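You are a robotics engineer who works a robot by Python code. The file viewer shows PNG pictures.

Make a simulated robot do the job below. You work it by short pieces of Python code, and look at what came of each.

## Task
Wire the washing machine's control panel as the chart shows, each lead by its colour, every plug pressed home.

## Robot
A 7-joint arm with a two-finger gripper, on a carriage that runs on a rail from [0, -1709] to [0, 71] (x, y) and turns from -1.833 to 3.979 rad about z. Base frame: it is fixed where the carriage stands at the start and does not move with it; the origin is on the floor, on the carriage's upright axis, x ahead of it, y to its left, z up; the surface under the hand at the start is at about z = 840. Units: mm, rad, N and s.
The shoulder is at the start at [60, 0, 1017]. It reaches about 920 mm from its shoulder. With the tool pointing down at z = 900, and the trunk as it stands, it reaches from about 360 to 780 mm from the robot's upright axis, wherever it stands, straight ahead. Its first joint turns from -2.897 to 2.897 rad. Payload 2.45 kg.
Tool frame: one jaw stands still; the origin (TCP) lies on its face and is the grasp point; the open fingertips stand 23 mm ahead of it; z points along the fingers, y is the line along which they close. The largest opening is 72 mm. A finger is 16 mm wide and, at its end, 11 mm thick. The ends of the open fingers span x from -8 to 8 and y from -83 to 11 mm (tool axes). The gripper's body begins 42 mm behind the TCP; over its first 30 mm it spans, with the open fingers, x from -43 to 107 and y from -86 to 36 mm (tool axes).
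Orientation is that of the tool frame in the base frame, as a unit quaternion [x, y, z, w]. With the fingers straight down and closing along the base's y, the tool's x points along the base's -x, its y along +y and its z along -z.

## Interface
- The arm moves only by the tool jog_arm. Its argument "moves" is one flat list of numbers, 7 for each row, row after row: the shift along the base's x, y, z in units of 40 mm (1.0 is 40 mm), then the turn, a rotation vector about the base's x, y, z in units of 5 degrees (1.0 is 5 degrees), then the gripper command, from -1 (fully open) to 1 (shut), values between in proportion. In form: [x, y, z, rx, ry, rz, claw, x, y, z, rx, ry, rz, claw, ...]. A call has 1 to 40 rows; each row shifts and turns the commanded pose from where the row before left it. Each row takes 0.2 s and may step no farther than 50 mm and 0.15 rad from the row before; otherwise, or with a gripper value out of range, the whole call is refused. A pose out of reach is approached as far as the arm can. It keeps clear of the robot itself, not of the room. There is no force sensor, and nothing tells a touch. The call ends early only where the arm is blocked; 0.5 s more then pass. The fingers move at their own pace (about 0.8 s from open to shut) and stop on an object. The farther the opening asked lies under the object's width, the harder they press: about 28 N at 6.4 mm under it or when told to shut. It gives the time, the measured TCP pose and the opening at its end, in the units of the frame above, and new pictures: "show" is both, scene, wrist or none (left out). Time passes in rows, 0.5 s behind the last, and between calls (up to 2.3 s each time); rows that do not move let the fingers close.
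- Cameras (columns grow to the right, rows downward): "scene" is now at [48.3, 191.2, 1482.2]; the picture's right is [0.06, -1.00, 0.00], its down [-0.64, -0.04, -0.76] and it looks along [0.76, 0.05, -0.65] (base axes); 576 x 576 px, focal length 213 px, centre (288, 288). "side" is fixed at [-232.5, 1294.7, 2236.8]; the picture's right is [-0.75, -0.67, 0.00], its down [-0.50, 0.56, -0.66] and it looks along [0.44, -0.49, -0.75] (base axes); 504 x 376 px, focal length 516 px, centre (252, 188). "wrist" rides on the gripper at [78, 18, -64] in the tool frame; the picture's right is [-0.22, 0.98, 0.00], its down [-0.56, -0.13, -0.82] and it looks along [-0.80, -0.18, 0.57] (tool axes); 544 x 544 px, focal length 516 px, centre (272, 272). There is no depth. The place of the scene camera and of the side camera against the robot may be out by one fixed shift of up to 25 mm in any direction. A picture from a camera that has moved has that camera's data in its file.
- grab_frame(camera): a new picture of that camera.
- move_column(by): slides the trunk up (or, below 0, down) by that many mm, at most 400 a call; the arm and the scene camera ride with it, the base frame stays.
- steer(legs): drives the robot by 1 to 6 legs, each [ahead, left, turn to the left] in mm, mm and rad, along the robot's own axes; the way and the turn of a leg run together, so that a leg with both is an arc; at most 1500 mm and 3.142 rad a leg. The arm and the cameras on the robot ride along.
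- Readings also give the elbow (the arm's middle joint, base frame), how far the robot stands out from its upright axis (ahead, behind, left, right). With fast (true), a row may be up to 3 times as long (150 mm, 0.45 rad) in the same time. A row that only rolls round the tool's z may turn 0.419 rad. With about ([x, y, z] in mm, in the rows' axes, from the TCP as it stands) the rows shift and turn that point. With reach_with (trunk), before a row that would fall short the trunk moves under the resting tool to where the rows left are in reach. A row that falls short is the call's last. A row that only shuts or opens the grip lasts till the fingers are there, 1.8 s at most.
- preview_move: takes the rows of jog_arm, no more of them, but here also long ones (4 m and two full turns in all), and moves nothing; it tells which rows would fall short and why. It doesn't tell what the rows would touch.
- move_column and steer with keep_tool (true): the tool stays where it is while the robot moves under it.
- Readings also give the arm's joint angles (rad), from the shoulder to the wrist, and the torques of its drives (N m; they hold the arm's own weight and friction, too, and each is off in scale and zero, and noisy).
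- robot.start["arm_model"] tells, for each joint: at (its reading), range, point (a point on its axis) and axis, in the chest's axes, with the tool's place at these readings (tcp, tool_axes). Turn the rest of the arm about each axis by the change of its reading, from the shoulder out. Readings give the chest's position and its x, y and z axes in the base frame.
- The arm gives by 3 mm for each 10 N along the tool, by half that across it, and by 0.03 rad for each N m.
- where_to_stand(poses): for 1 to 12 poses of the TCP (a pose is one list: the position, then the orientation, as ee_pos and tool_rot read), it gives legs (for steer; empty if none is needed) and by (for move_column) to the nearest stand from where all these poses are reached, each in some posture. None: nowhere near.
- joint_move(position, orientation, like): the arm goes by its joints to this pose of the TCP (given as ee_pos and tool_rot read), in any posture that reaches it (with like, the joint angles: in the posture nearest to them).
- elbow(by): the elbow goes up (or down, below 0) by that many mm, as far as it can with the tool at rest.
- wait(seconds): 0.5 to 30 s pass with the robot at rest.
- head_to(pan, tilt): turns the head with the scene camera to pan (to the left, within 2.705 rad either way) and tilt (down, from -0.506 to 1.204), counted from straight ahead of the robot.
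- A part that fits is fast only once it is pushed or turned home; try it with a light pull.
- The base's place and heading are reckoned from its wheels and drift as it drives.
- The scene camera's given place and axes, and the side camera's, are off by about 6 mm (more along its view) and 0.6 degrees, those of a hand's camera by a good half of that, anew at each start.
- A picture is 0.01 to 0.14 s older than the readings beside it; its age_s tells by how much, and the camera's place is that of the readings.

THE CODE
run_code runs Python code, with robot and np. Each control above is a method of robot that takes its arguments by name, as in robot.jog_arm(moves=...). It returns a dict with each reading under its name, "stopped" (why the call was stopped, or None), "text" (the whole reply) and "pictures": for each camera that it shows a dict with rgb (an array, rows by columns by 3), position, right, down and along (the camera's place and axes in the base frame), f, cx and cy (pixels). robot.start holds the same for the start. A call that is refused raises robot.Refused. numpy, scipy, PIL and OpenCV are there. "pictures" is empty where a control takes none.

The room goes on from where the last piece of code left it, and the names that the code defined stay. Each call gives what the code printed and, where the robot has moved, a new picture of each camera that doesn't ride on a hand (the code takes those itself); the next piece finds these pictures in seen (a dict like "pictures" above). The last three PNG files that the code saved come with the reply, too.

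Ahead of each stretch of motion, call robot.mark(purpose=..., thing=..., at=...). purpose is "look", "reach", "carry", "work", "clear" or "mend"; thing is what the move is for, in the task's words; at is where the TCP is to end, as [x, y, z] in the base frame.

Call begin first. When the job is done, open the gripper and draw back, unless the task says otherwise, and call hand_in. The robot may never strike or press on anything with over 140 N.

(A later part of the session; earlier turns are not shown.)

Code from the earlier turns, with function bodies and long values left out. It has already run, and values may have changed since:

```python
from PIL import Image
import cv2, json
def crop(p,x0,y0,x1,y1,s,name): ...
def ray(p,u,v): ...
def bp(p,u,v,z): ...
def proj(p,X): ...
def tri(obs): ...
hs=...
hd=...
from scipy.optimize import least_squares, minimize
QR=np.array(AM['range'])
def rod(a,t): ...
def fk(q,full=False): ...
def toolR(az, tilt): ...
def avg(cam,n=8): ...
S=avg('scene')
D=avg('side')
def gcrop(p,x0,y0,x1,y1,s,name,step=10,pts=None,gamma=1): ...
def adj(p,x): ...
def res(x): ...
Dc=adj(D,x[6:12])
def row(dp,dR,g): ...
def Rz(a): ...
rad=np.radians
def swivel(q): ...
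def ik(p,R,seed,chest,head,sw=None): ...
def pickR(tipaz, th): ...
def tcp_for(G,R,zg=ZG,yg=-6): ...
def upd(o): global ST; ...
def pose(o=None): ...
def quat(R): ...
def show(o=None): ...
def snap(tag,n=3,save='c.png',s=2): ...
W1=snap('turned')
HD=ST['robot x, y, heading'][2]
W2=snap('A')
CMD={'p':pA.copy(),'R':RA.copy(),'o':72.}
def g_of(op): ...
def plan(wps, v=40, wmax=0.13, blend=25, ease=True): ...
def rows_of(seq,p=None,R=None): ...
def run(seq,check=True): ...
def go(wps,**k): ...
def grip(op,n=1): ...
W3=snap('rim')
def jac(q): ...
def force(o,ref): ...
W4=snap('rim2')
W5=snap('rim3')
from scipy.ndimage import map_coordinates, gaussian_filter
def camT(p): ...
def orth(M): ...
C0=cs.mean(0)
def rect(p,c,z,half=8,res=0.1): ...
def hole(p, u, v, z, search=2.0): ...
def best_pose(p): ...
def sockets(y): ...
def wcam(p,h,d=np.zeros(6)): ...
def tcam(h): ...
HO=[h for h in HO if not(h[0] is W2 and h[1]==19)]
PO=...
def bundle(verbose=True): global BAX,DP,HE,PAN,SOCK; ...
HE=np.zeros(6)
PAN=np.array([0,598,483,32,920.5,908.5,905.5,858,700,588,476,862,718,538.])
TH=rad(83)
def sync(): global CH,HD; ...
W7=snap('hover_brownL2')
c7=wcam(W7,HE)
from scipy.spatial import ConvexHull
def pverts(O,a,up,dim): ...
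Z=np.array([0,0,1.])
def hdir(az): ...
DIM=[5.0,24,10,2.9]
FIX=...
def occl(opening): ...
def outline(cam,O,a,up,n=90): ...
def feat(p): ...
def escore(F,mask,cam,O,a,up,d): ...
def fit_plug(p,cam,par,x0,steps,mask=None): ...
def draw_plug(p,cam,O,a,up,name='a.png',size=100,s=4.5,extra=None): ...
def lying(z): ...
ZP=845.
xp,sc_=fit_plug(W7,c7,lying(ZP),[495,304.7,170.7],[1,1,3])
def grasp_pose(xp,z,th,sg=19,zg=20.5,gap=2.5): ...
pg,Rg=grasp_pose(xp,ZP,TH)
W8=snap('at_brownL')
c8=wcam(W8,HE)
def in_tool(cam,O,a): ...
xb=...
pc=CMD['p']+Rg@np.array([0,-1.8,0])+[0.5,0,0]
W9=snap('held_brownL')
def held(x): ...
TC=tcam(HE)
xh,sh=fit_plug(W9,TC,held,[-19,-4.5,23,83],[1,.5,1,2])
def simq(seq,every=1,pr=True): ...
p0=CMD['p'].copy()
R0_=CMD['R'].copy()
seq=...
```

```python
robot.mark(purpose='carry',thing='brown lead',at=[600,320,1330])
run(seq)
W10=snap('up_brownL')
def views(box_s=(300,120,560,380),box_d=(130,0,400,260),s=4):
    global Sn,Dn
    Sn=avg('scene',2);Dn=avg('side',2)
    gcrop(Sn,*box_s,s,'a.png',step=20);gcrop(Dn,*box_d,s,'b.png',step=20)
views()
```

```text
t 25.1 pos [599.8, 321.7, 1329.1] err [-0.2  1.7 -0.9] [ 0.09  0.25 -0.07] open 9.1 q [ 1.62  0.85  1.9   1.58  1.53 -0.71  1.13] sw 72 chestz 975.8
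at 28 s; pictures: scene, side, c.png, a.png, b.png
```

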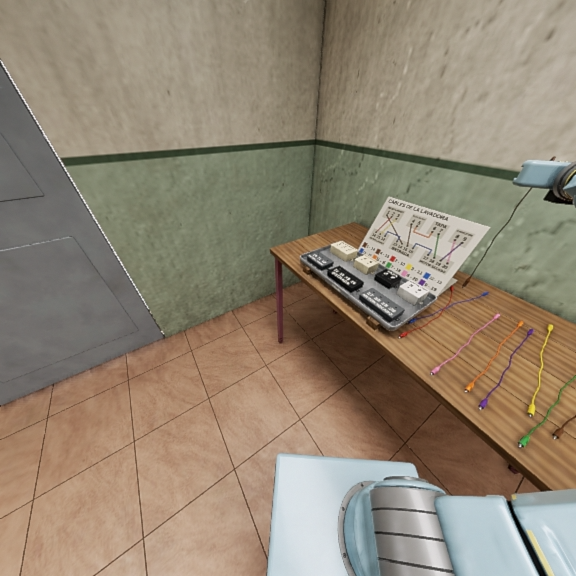

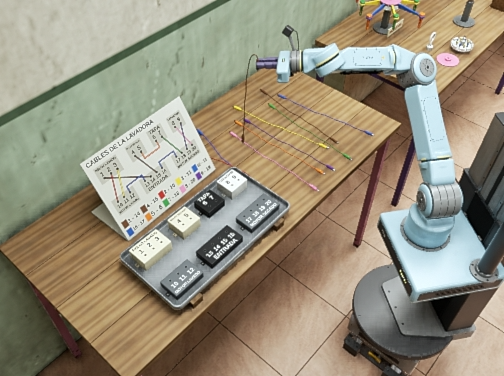

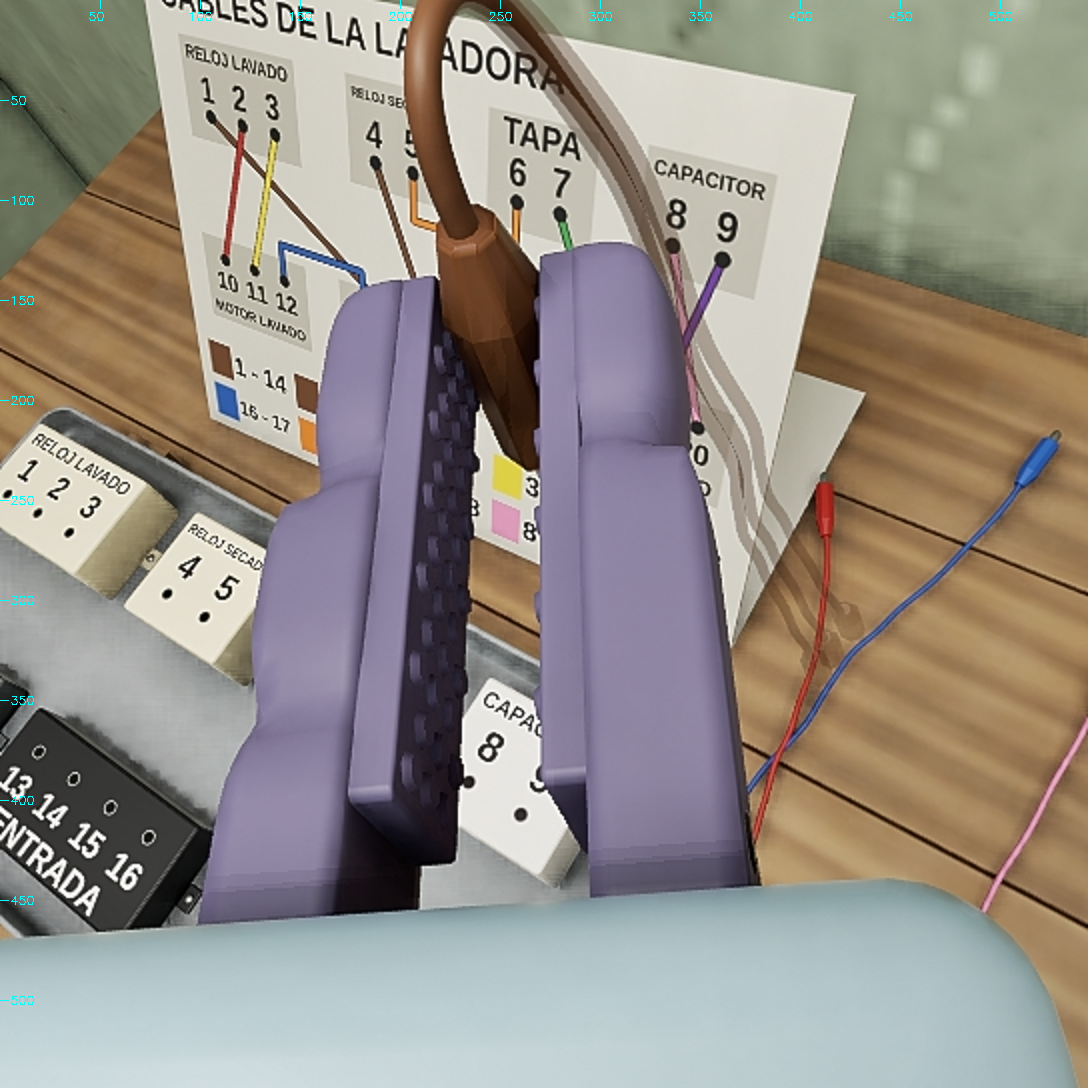

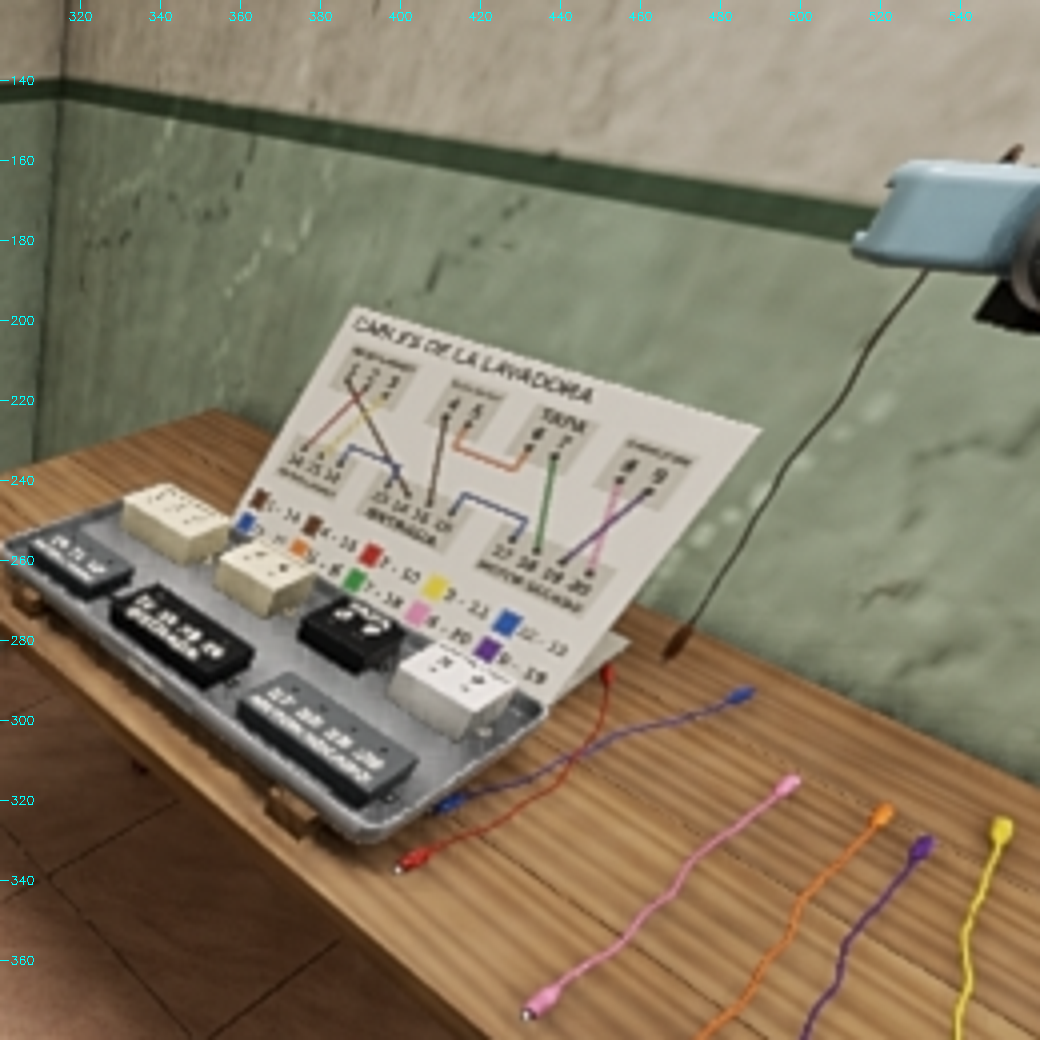

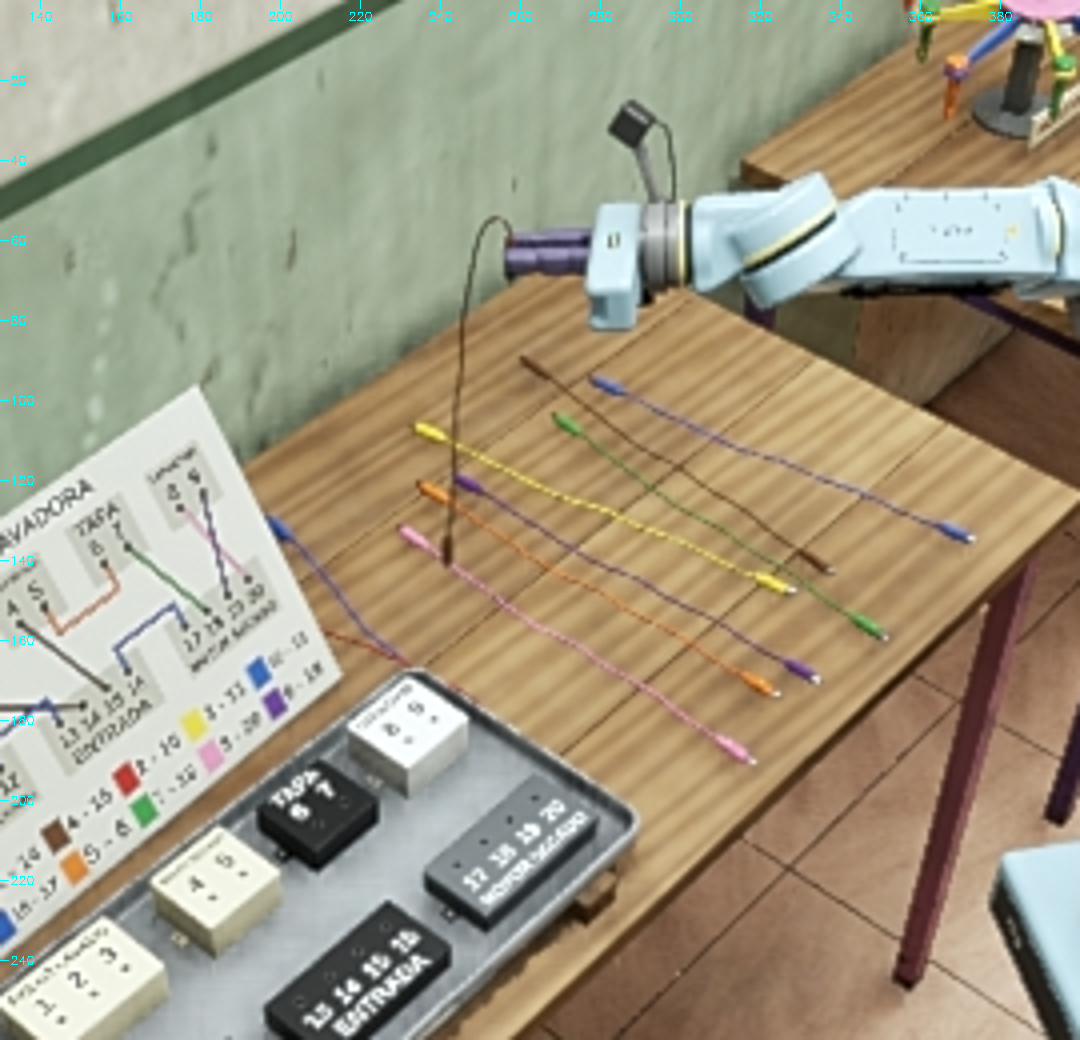

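```python
for p in (W1,W2,W3,W4,W5): p['old']=True
EP=np.array([-0.9,-2.1,0.])
_bp0=best_pose
def best_pose(p):
    t,R=_bp0(p)
    if p.get('old'):
        Q=Rz(EP[2]);c=np.array([0.6,69.8,0]);t=Q@(t-c)+c+[EP[0],EP[1],0];R=Q@R
    return t,R
def bundle(verbose=True):
    global HE,PAN,SOCK,DP,BAX,EP,Dc
    pics=[];[pics.append(h[0]) for h in HO+PO if not any(h[0] is q for q in pics)]
    idx=lambda p:[i for i,q in enumerate(pics) if q is p][0]
    pn=list(dict.fromkeys(h[1] for h in PO));PX=[tri([(p,*uv) for p,k,uv in PO if k==n])[0] for n in pn]
    HI=[idx(h[0]) for h in HO];PI=[idx(h[0]) for h in PO];n=len(pics)
    def res(x):
        global EP
        EP=x[32:35];h=x[:6];y=x[6:20];sk=sockets(y);r=[];C=[wcam(p,h,x[35+6*i:41+6*i]) for i,p in enumerate(pics)];X=x[35+6*n:].reshape(-1,3)
        for i,(p,k,uv) in zip(HI,HO): r+=list((proj(C[i],sk[k])-uv)/.3)
        for i,(p,k,uv) in zip(PI,PO): r+=list((proj(C[i],X[pn.index(k)])-uv)/1.)
        for c,dd,off,s,xs in((S,hs,(60,205),6,x[20:26]),(D,hd,(70,85),5,x[26:32])):
            cc=adj(c,xs)
            for k,(u,v) in dd.items(): r+=list((proj(cc,sk[k])-[off[0]+u/s,off[1]+v/s])/.3)
            r+=list(xs[:3]/12)+list(xs[3:]/.008)
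        for i in range(n): r+=list(x[35+6*i:38+6*i]/.45)+list(x[38+6*i:41+6*i]/.0012)
        r+=list(h[:3]/3)+list(h[3:]/.005)+[(y[3]-32)/.05]+list((EP-[-.9,-2.1,0])/[.6,.6,.003])
        tc=tcam(h);mid=(proj(tc,[8,1.2,23])+proj(tc,[8,-25.3,23]))/2-np.array([207.6,139.3]);r+=list(mid/[2.,6])
        return np.array(r)
    x0=np.r_[HE,PAN,BAX[20:32],EP,np.concatenate([DP.get(id(p),np.zeros(6)) for p in pics]),np.ravel(PX)]
    s=least_squares(res,x0,x_scale='jac',loss='soft_l1',f_scale=2);x=s.x;BAX=x;EP=x[32:35].copy()
    sd_=np.sqrt(np.diag(np.linalg.pinv(s.jac.T@s.jac)))
    HE=x[:6];PAN=x[6:20];SOCK=sockets(PAN);DP={id(p):x[35+6*i:41+6*i] for i,p in enumerate(pics)};Dc=adj(D,x[26:32])
    if verbose:
        print('cost',round(s.cost,1),len(s.fun),'cam',C0+HE[:3],'+-',sd_[:3],np.degrees(HE[3:]),'epoch',EP[:2],np.degrees(EP[2]))
        print('panel',round(np.degrees(PAN[0]),2),PAN[1:],'+-',sd_[7:20])
def add_holes(p,ks,search=3,name='a.png'):
    c=wcam(p,HE);tiles=[]
    for k in ks:
        u0=proj(c,SOCK[k]);uv,s,pr=hole(c,*u0,SOCK[k][2],search);HO.append((p,k,uv));X=bp(c,*uv,SOCK[k][2]);print(k,uv,'off',(X-SOCK[k])[:2],round(s))
        t=np.clip(rect(c,X,SOCK[k][2]),0,255).astype(np.uint8);cv2.circle(t,(80,80),38,(255,0,0),1);tiles.append(t)
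    if name: Image.fromarray(np.hstack(tiles)).save(name)
add_holes(W10,[2,3,4,5,8,9,13,14,15,16],5)
bundle()
SH=np.array([0,67.7,0])+60*np.array([np.cos(HD),np.sin(HD),0]);print(SOCK[1],np.linalg.norm((SOCK[1]-SH)[:2]))
def scam(p):
    Q=Rz(HD);return adj(p,np.r_[Q@BAX[20:23],Q@BAX[23:26]])
c10=wcam(W10,HE)
print(tri([(scam(Sn),300+680/4,120+642/4),(Dc,130+447/4,549/4)]),tri([(c10,418,315),(Dc,130+447/4,549/4)]))
print(proj(scam(Sn),[SOCK[k] for k in(1,9,20)]))
```

```text
2 [ 18.87 256.52] off [-1.67 -0.72] 1310
3 [ 34.57 266.41] off [-1.67 -0.69] 1540
4 [ 83.61 297.  ] off [-1.37 -0.62] 1606
5 [102.32 308.51] off [-1.11 -0.71] 1916
8 [234.41 391.1 ] off [-0.66  0.19] 1280
9 [260.47 407.38] off [-0.57  0.12] 2230
13 [ 19.48 376.13] off [-1.17 -0.42] 632
14 [ 36.95 389.54] off [-0.91 -0.27] 1020
15 [ 55.25 403.81] off [-0.82 -0.37] 884
16 [ 74.36 418.8 ] off [-0.8 -0.4] 1126
cost 16.5 206 cam [ 74.49  16.47 -59.96] +- [0.74 0.53 1.04] [-0.05 -0.15  0.06] epoch [-0.53 -1.75] 0.10901113685179327
panel 0.25 [596.62 483.39  32.01 920.28 908.   904.05 857.29 701.26 586.09 475.9  862.13 718.26 538.05] +- [0.8  0.82 0.04 0.83 0.88 0.78 1.23 1.02 0.89 0.8  1.17 0.94 0.78]
[595.71 857.53 920.28] 929.2964081884168
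(array([ 671.28,  347.11, 1008.96]), [array([-1.1,  0.4]), array([ 0. , -0.9])]) (array([706.09, 336.94, 990.46]), [array([-2.2, 25.6]), array([-5.2, -3. ])])
[[337.89 246.05]
 [417.03 292.91]
 [397.   308.4 ]]
at 28 s; pictures: a.png
```

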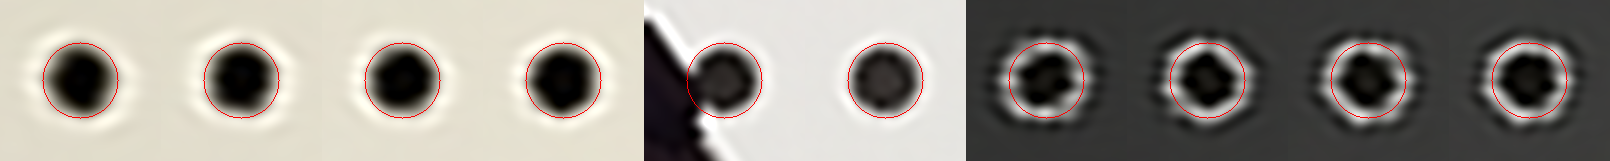

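```python
def smooth(wps,n):
    # minimum-jerk timing along a waypoint path, n rows
    d=plan(wps,v=2,wmax=.0065,ease=False);t=np.arange(1,n+1)/n;s=t-np.sin(2*np.pi*t)/(2*np.pi)*.8
    return [d[max(0,int(round(x*len(d)))-1)] for x in s]
Gt=np.array([0,-4.3,20.7])
def at(G,R,g=None): return np.array(G,float)-R@(Gt if g is None else g)
R1=toolR(rad(30),rad(83))
seq=smooth([(at([482,486,1275],R1),R1,0)],12)
robot.mark(purpose='carry',thing='brown lead',at=[float(v) for v in seq[-1][0]])
run(seq)
W11=snap('over_aisle',n=1);views(box_d=(130,20,400,280))
```

```text
t 31.2 pos [465.5, 472.5, 1275.8] err [-0.86  0.5  -1.72] [0.19 0.11 0.38] open 9.1 q [ 1.34  0.61  1.76  1.86  1.32 -1.1   1.95] sw 48 chestz 975.7
at 33 s; pictures: scene, side, c.png, a.png, b.png
```

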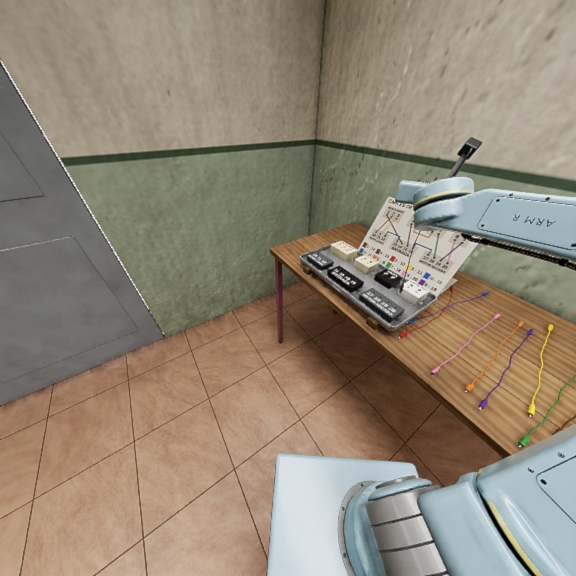

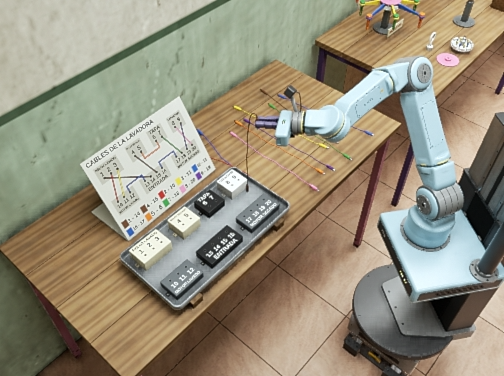

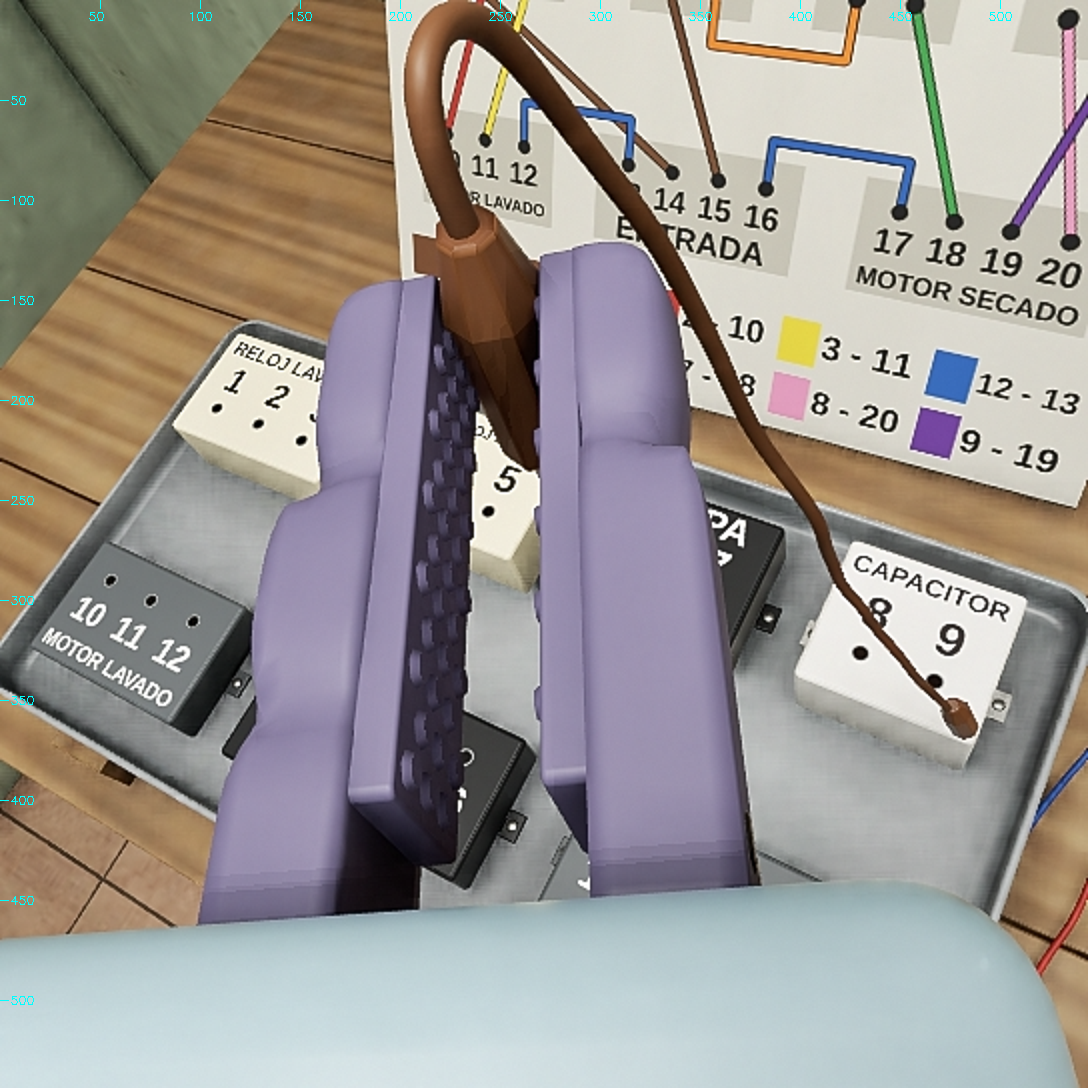

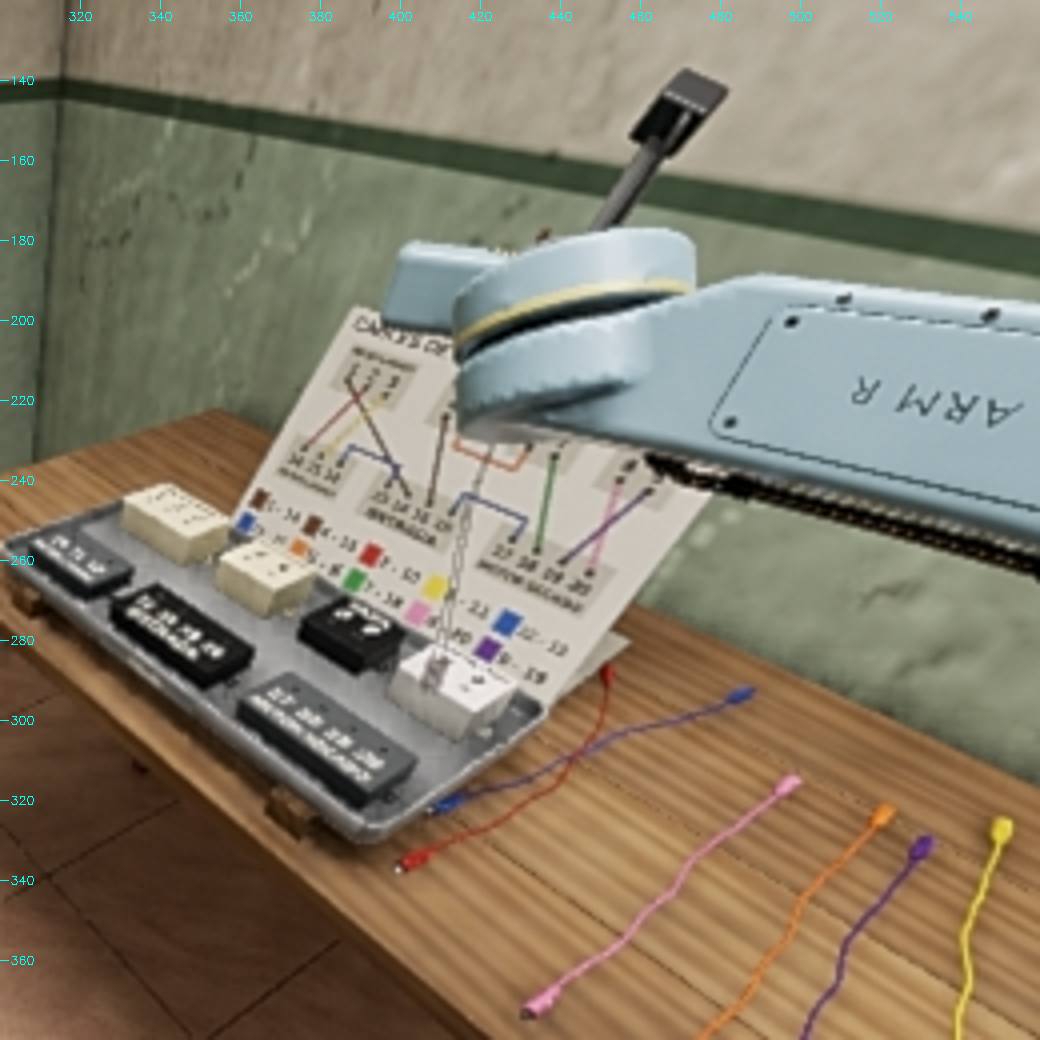

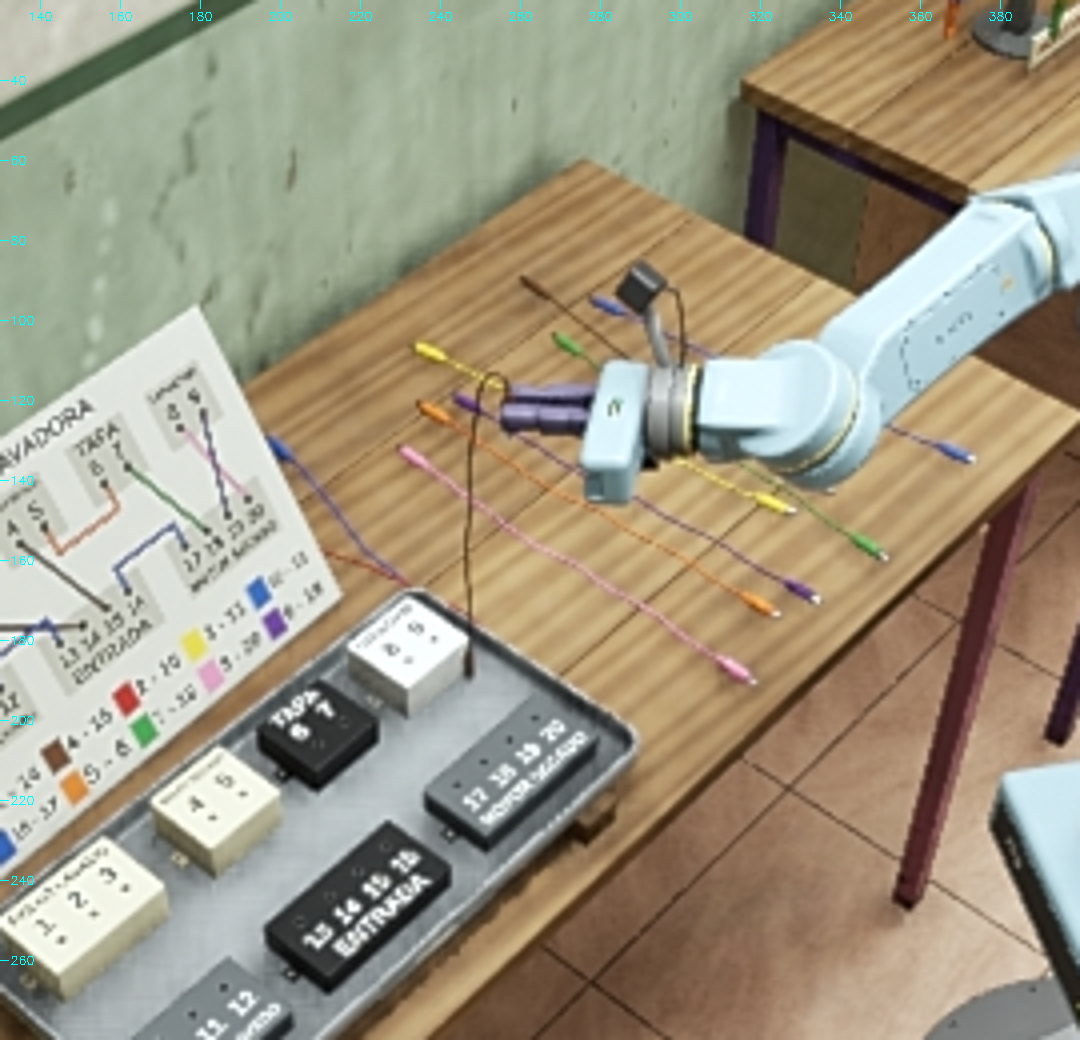

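```python
add_holes(W11,[1,2,5,8,10,11,12],5,None);c11=wcam(W11,HE)
ims=[];ims2=[]
for i in range(6):
    a=robot.grab_frame(camera='wrist')['pictures']['wrist'];b=robot.grab_frame(camera='side')['pictures']['side']
    ims.append(gcrop(a,394,300,544,450,2,None,step=50));ims2.append(gcrop(b,225,165,275,215,6,None,step=10))
Image.fromarray(np.vstack([np.hstack(ims),np.hstack(ims2)])).save('a.png')
print(tri([(c11,481,360),(Dc,247,185.5)]))
```

```text
1 [108.49 204.11] off [-0.68 -2.22] 1771
2 [129.22 212.  ] off [-0.67 -2.15] 1617
5 [244.15 255.78] off [-0.67 -1.34] 2275
8 [430.14 326.52] off [-0.59 -0.4 ] 3357
10 [ 55.39 290.4 ] off [-0.14 -1.97] 553
11 [ 75.49 300.42] off [-0.16 -1.64] 698
12 [ 96.56 310.6 ] off [ 0.12 -1.17] 582
(array([587.26, 425.05, 888.94]), [array([ 0.2, 10.7]), array([-2.4, -1.2])])
at 36 s; pictures: a.png
```

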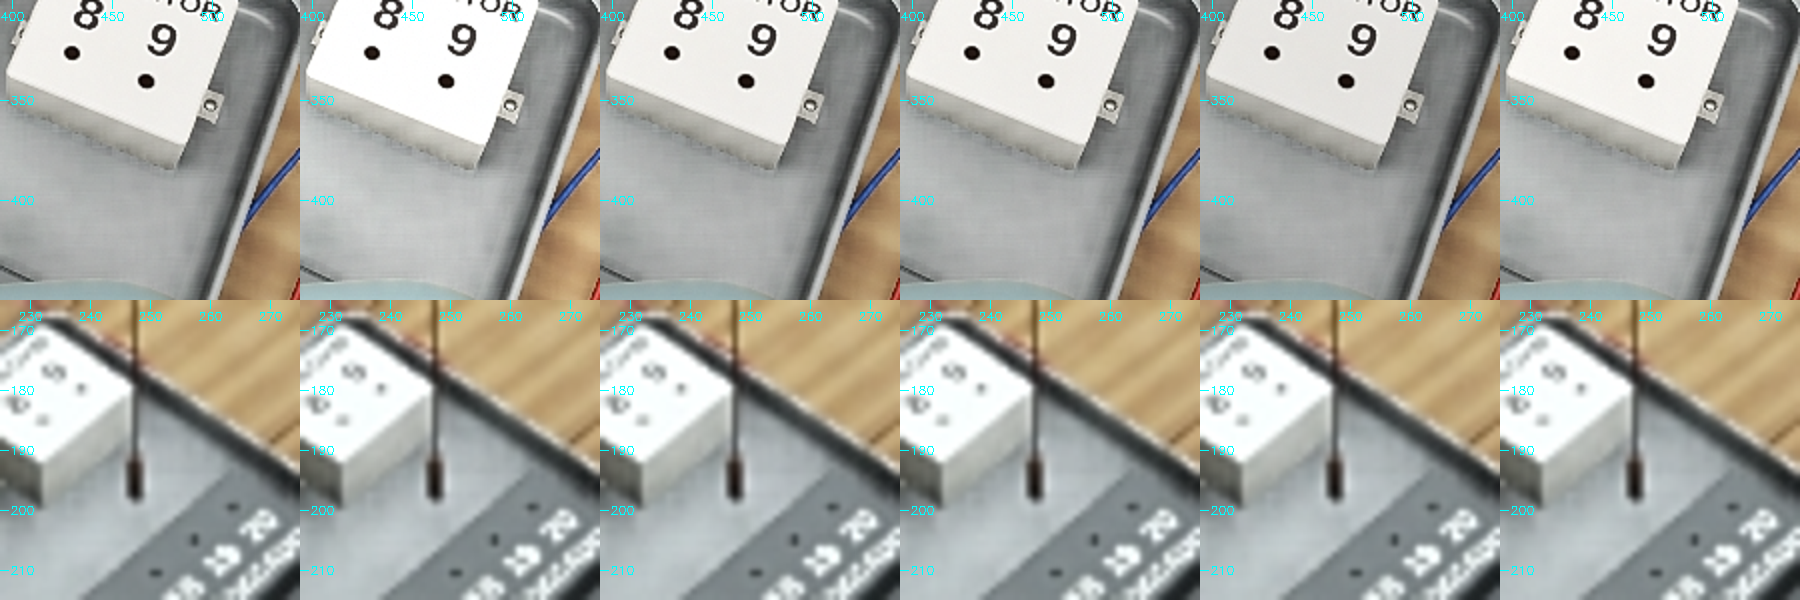

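```python
W11b=snap('over_aisle_b',n=1);views(box_s=(360,230,460,330),box_d=(200,150,300,250),s=8)
print(bp(Dc,247.5,195,955),bp(Dc,247.5,195,930))
```

```text
[508.16 496.23 955.  ] [522.77 480.45 930.  ]
at 36 s; pictures: c.png, a.png, b.png
```

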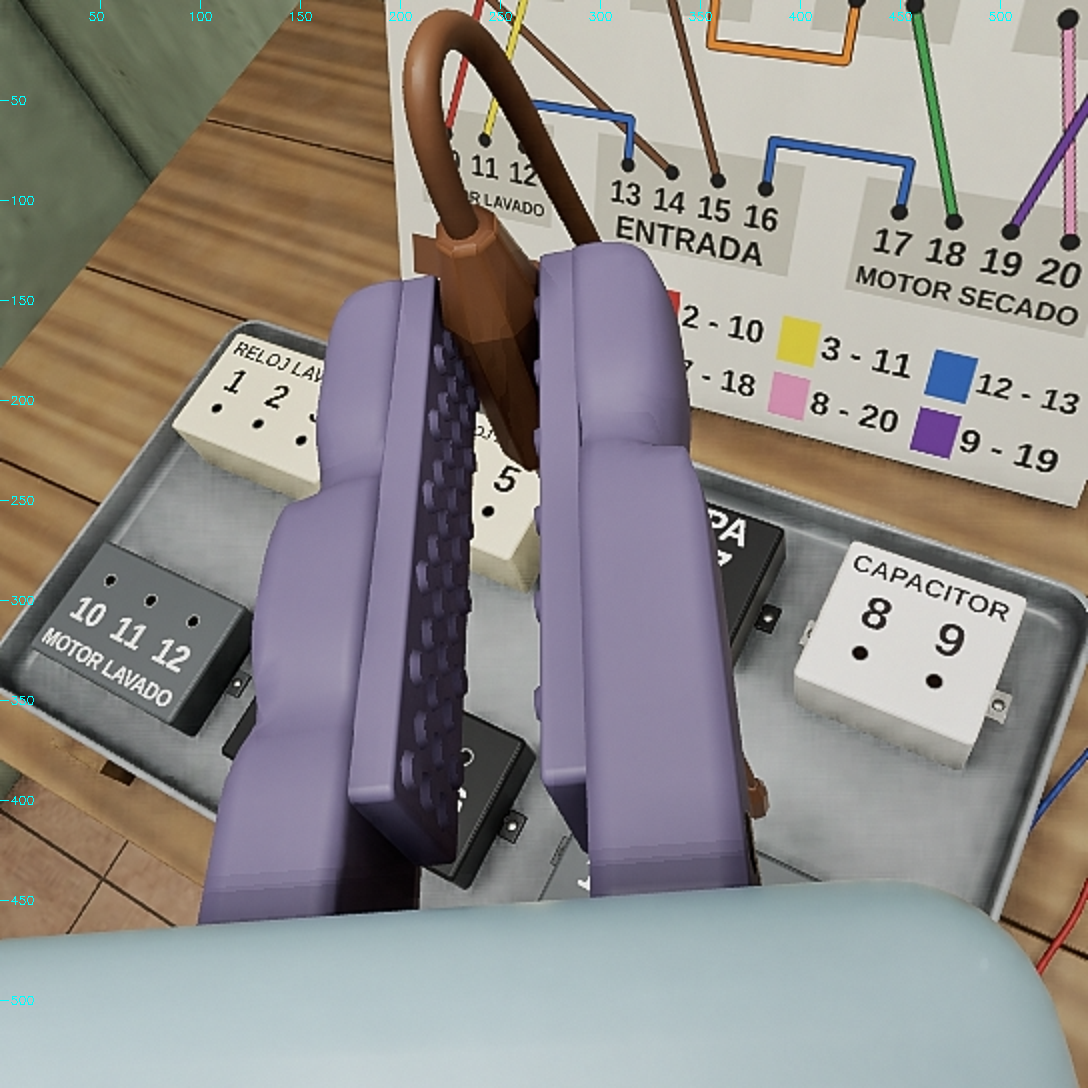

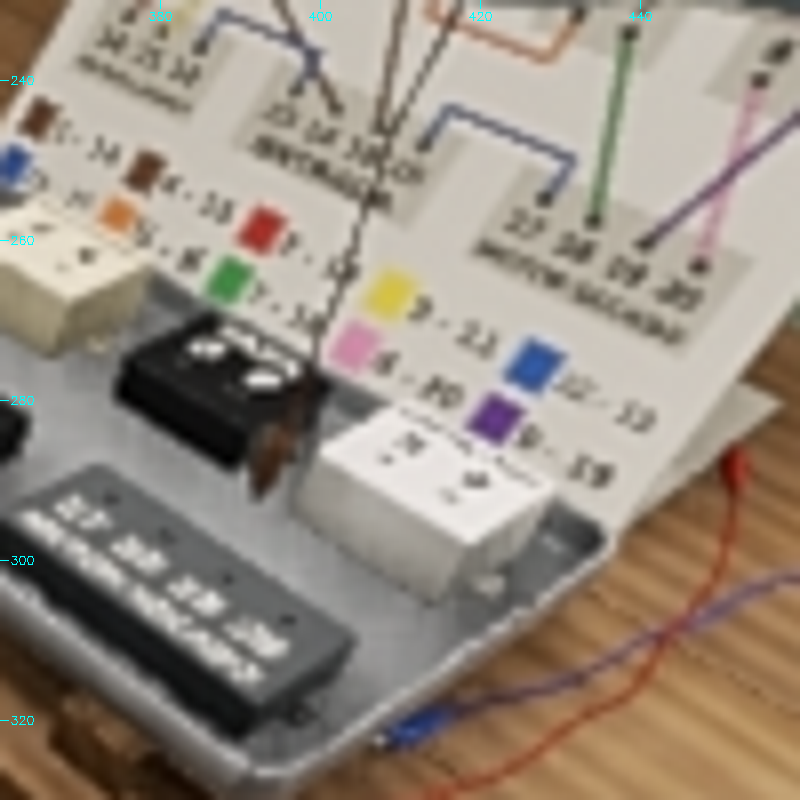

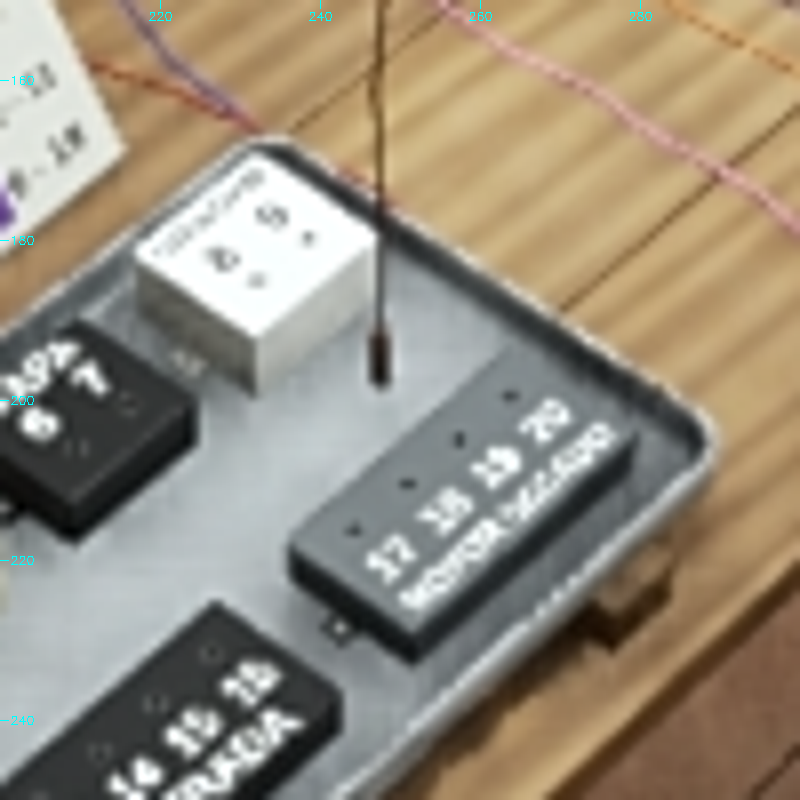

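```python
upd(robot.wait(seconds=5))
ims=[]
for i in range(6):
    a=robot.grab_frame(camera='wrist');ims.append(gcrop(a['pictures']['wrist'],350,290,520,450,1.8,None,step=50));print(a.get('t'),end=' ')
    upd(robot.wait(seconds=.5));print(ST['t'])
Image.fromarray(np.hstack(ims)).save('a.png')
```

```text
None 41.4
None 41.9
None 42.4
None 42.9
None 43.4
None 43.9
at 44 s; pictures: scene, side, a.png
```

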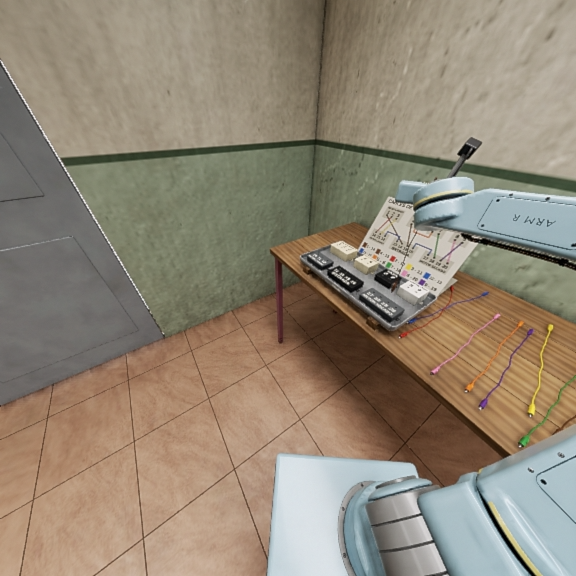

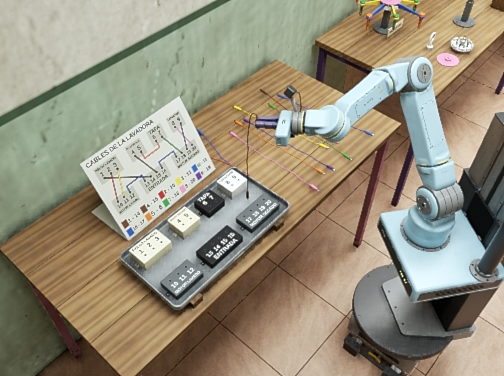

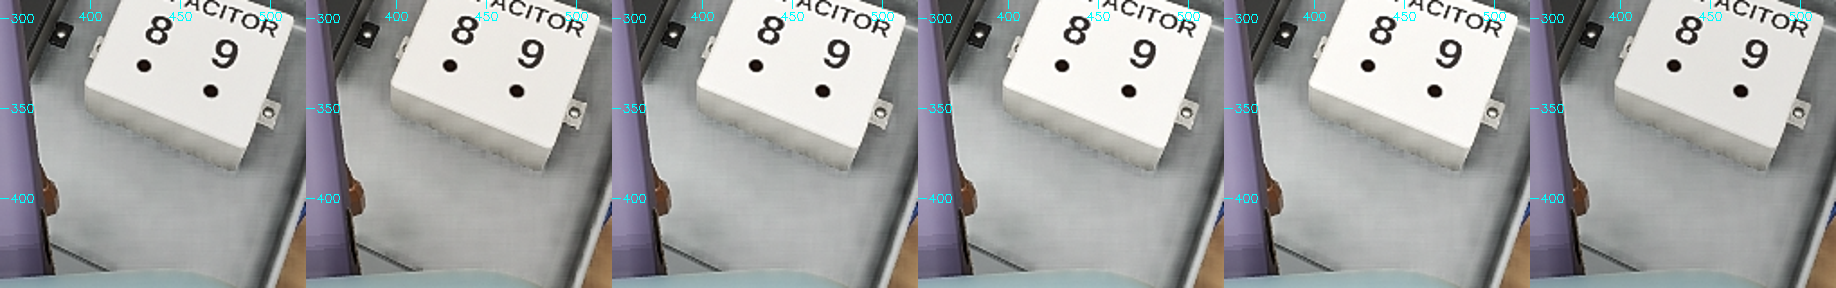

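```python
bundle()
c11=wcam(W11,HE,DP[id(W11)]);Xh,e=tri([(c11,375,399),(Dc,247.5,195),(scam(Sn),394.3,287.5)]);print(Xh,e,c11['bt']+c11['bR']@Gt)
print(SOCK[1],np.linalg.norm((SOCK[1]-SH)[:2]))
TC=tcam(HE);xh,sh=fit_plug(W11b,TC,held,xh,[1,.5,1,2]);print(xh,sh)
xh2,sh=fit_plug(W10,TC,held,xh,[1,.5,1,2]);print(xh2,sh)
draw_plug(W11b,TC,*held(xh),'b.png');None
```

```text
cost 19.6 226 cam [ 74.38  16.46 -59.77] +- [0.74 0.51 0.97] [-0.05 -0.12  0.08] epoch [-0.43 -1.6 ] 0.10146899947210011
panel 0.24 [596.79 483.62  32.   919.96 907.74 903.8  857.09 701.19 586.13 475.99 862.05 718.23 538.11] +- [0.75 0.74 0.04 0.78 0.84 0.72 1.07 0.85 0.79 0.72 1.03 0.82 0.69]
[513.37 491.2  948.66] [array([-1.9, -0.3]), array([-0.1, -0.5]), array([-0. ,  0.4])] [ 481.87  486.61 1274.93]
[595.91 857.32 919.96] 929.2527576600602
[-18.61  -4.13  22.81  84.12] 5.440853363674792
[-18.81  -4.29  23.06  84.45] 5.989579274390935
at 44 s; pictures: b.png
```

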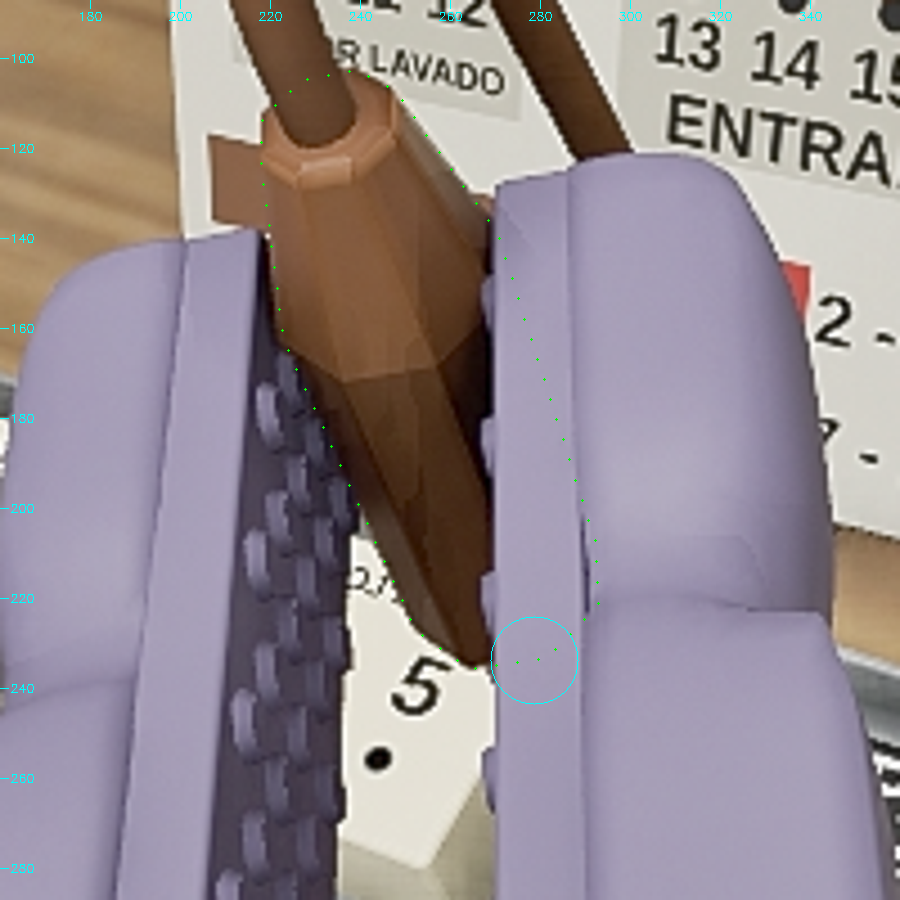

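```python
def ins_pose(k,az,xh,h,back=0,side=0):
    # pin tip h mm above the block top (h=-10: seated), back mm short along az, side mm to the right
    R=toolR(rad(az),rad(xh[3]));O=SOCK[k]+[0,0,10+h]-back*hdir(rad(az))+side*hdir(rad(az-90))
    return O-R@np.array(xh[:3]),R
XH=[-18.6,-4.2,22.9,83.8]
az1=53.0
pH,RH=ins_pose(1,az1,XH,16,back=48)
Ra=toolR(rad(30),rad(83));Rb2=toolR(rad(42),rad(83))
lay=plan([(at([501,490,1245],Ra),Ra,0,12),(at([501,498,1220],Ra),Ra,0,12),(at([502,545,1180],Ra),Ra,0,22),(at([510,630,1110],Ra),Ra,0,35),(at([535,740,1025],Rb2),Rb2,0,35),(pH,RH,0,25)])
rest=[(ins_pose(1,az1,XH,8,back=b)[0],RH,0) for b in(30,15,5,0)]+[(ins_pose(1,az1,XH,h)[0],RH,0) for h in(0,-10,-14)]
qs=simq(lay+rest,2);print(len(lay),robot.preview_move(moves=rows_of(lay+rest))['text'])
```

```text
0 [ 469.43  472.65 1272.67] [ 1.33  0.62  1.74  1.87  1.3  -1.11  1.96] 0.0 0.01 
2 [ 481.73  475.24 1253.25] [ 1.3   0.64  1.68  1.88  1.24 -1.1   2.01] 0.0 0.03 
4 [ 485.36  480.97 1231.99] [ 1.26  0.66  1.63  1.91  1.19 -1.13  2.07] 0.0 0.03 
6 [ 485.75  502.41 1206.86] [ 1.16  0.69  1.55  1.91  1.15 -1.18  2.14] 0.0 0.07 
8 [ 486.92  536.95 1177.63] [ 1.01  0.73  1.44  1.88  1.11 -1.25  2.21] 0.0 0.08 
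10 [ 491.8   588.88 1134.86] [ 0.81  0.81  1.28  1.8   1.06 -1.31  2.28] 0.0 0.09 
12 [ 500.88  640.72 1092.89] [ 0.67  0.9   1.16  1.68  0.96 -1.26  2.3 ] 0.0 0.08 
14 [ 514.53  692.46 1051.81] [ 0.56  1.    1.05  1.53  0.8  -1.09  2.28] 0.0 0.09 
16 [ 529.29  737.6  1016.05] [ 0.47  1.1   0.98  1.36  0.64 -0.91  2.26] 0.0 0.09 
18 [545.63 773.19 987.98] [ 0.4   1.19  0.93  1.17  0.48 -0.71  2.26] 0.0 0.1 
20 [557.89 799.88 966.92] [ 0.34  1.27  0.89  0.99  0.33 -0.54  2.28] 0.0 0.07 
22 [577.75 826.24 958.92] [ 0.24  1.36  0.86  0.69  0.35 -0.36  2.16] 0.0 0.15 
24 [586.78 838.22 958.92] [ 0.16  1.43  0.85  0.47  0.47 -0.23  1.96] 0.0 0.1 
26 [586.78 838.22 940.92] [ 0.16  1.45  0.84  0.47  0.36 -0.24  2.07] 0.0 0.06 
27 [586.78 838.22 936.92] [ 0.16  1.46  0.84  0.46  0.34 -0.24  2.09] 0.0 0.02 
21 every row is in reach
at 44 s; pictures: scene, side
```

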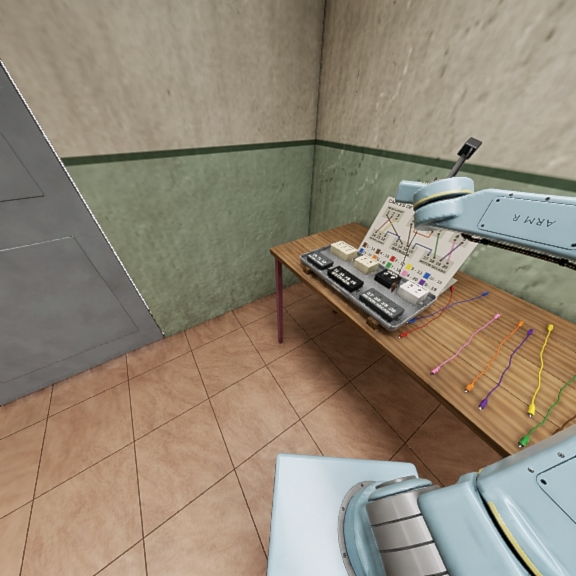

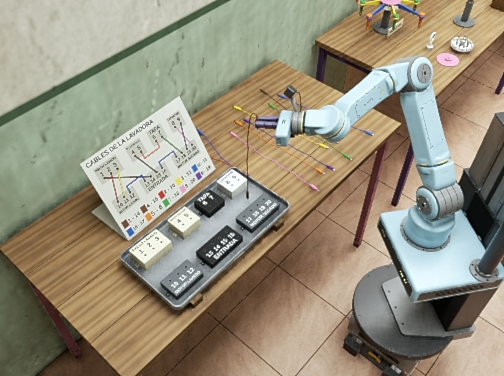

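```python
robot.mark(purpose='carry',thing='brown lead',at=[float(v) for v in pH])
run(lay)
W12=snap('hover1');views(box_s=(290,200,470,350),box_d=(110,140,330,330),s=5)
```

```text
t 48.6 pos [556.9, 801.4, 965.3] err [-0.99  1.52 -1.62] [-0.08  0.2   0.16] open 9.1 q [ 0.41  1.38  1.18  0.99  0.38 -0.58  1.96] sw 65 chestz 975.0
at 50 s; pictures: scene, side, c.png, a.png, b.png
```

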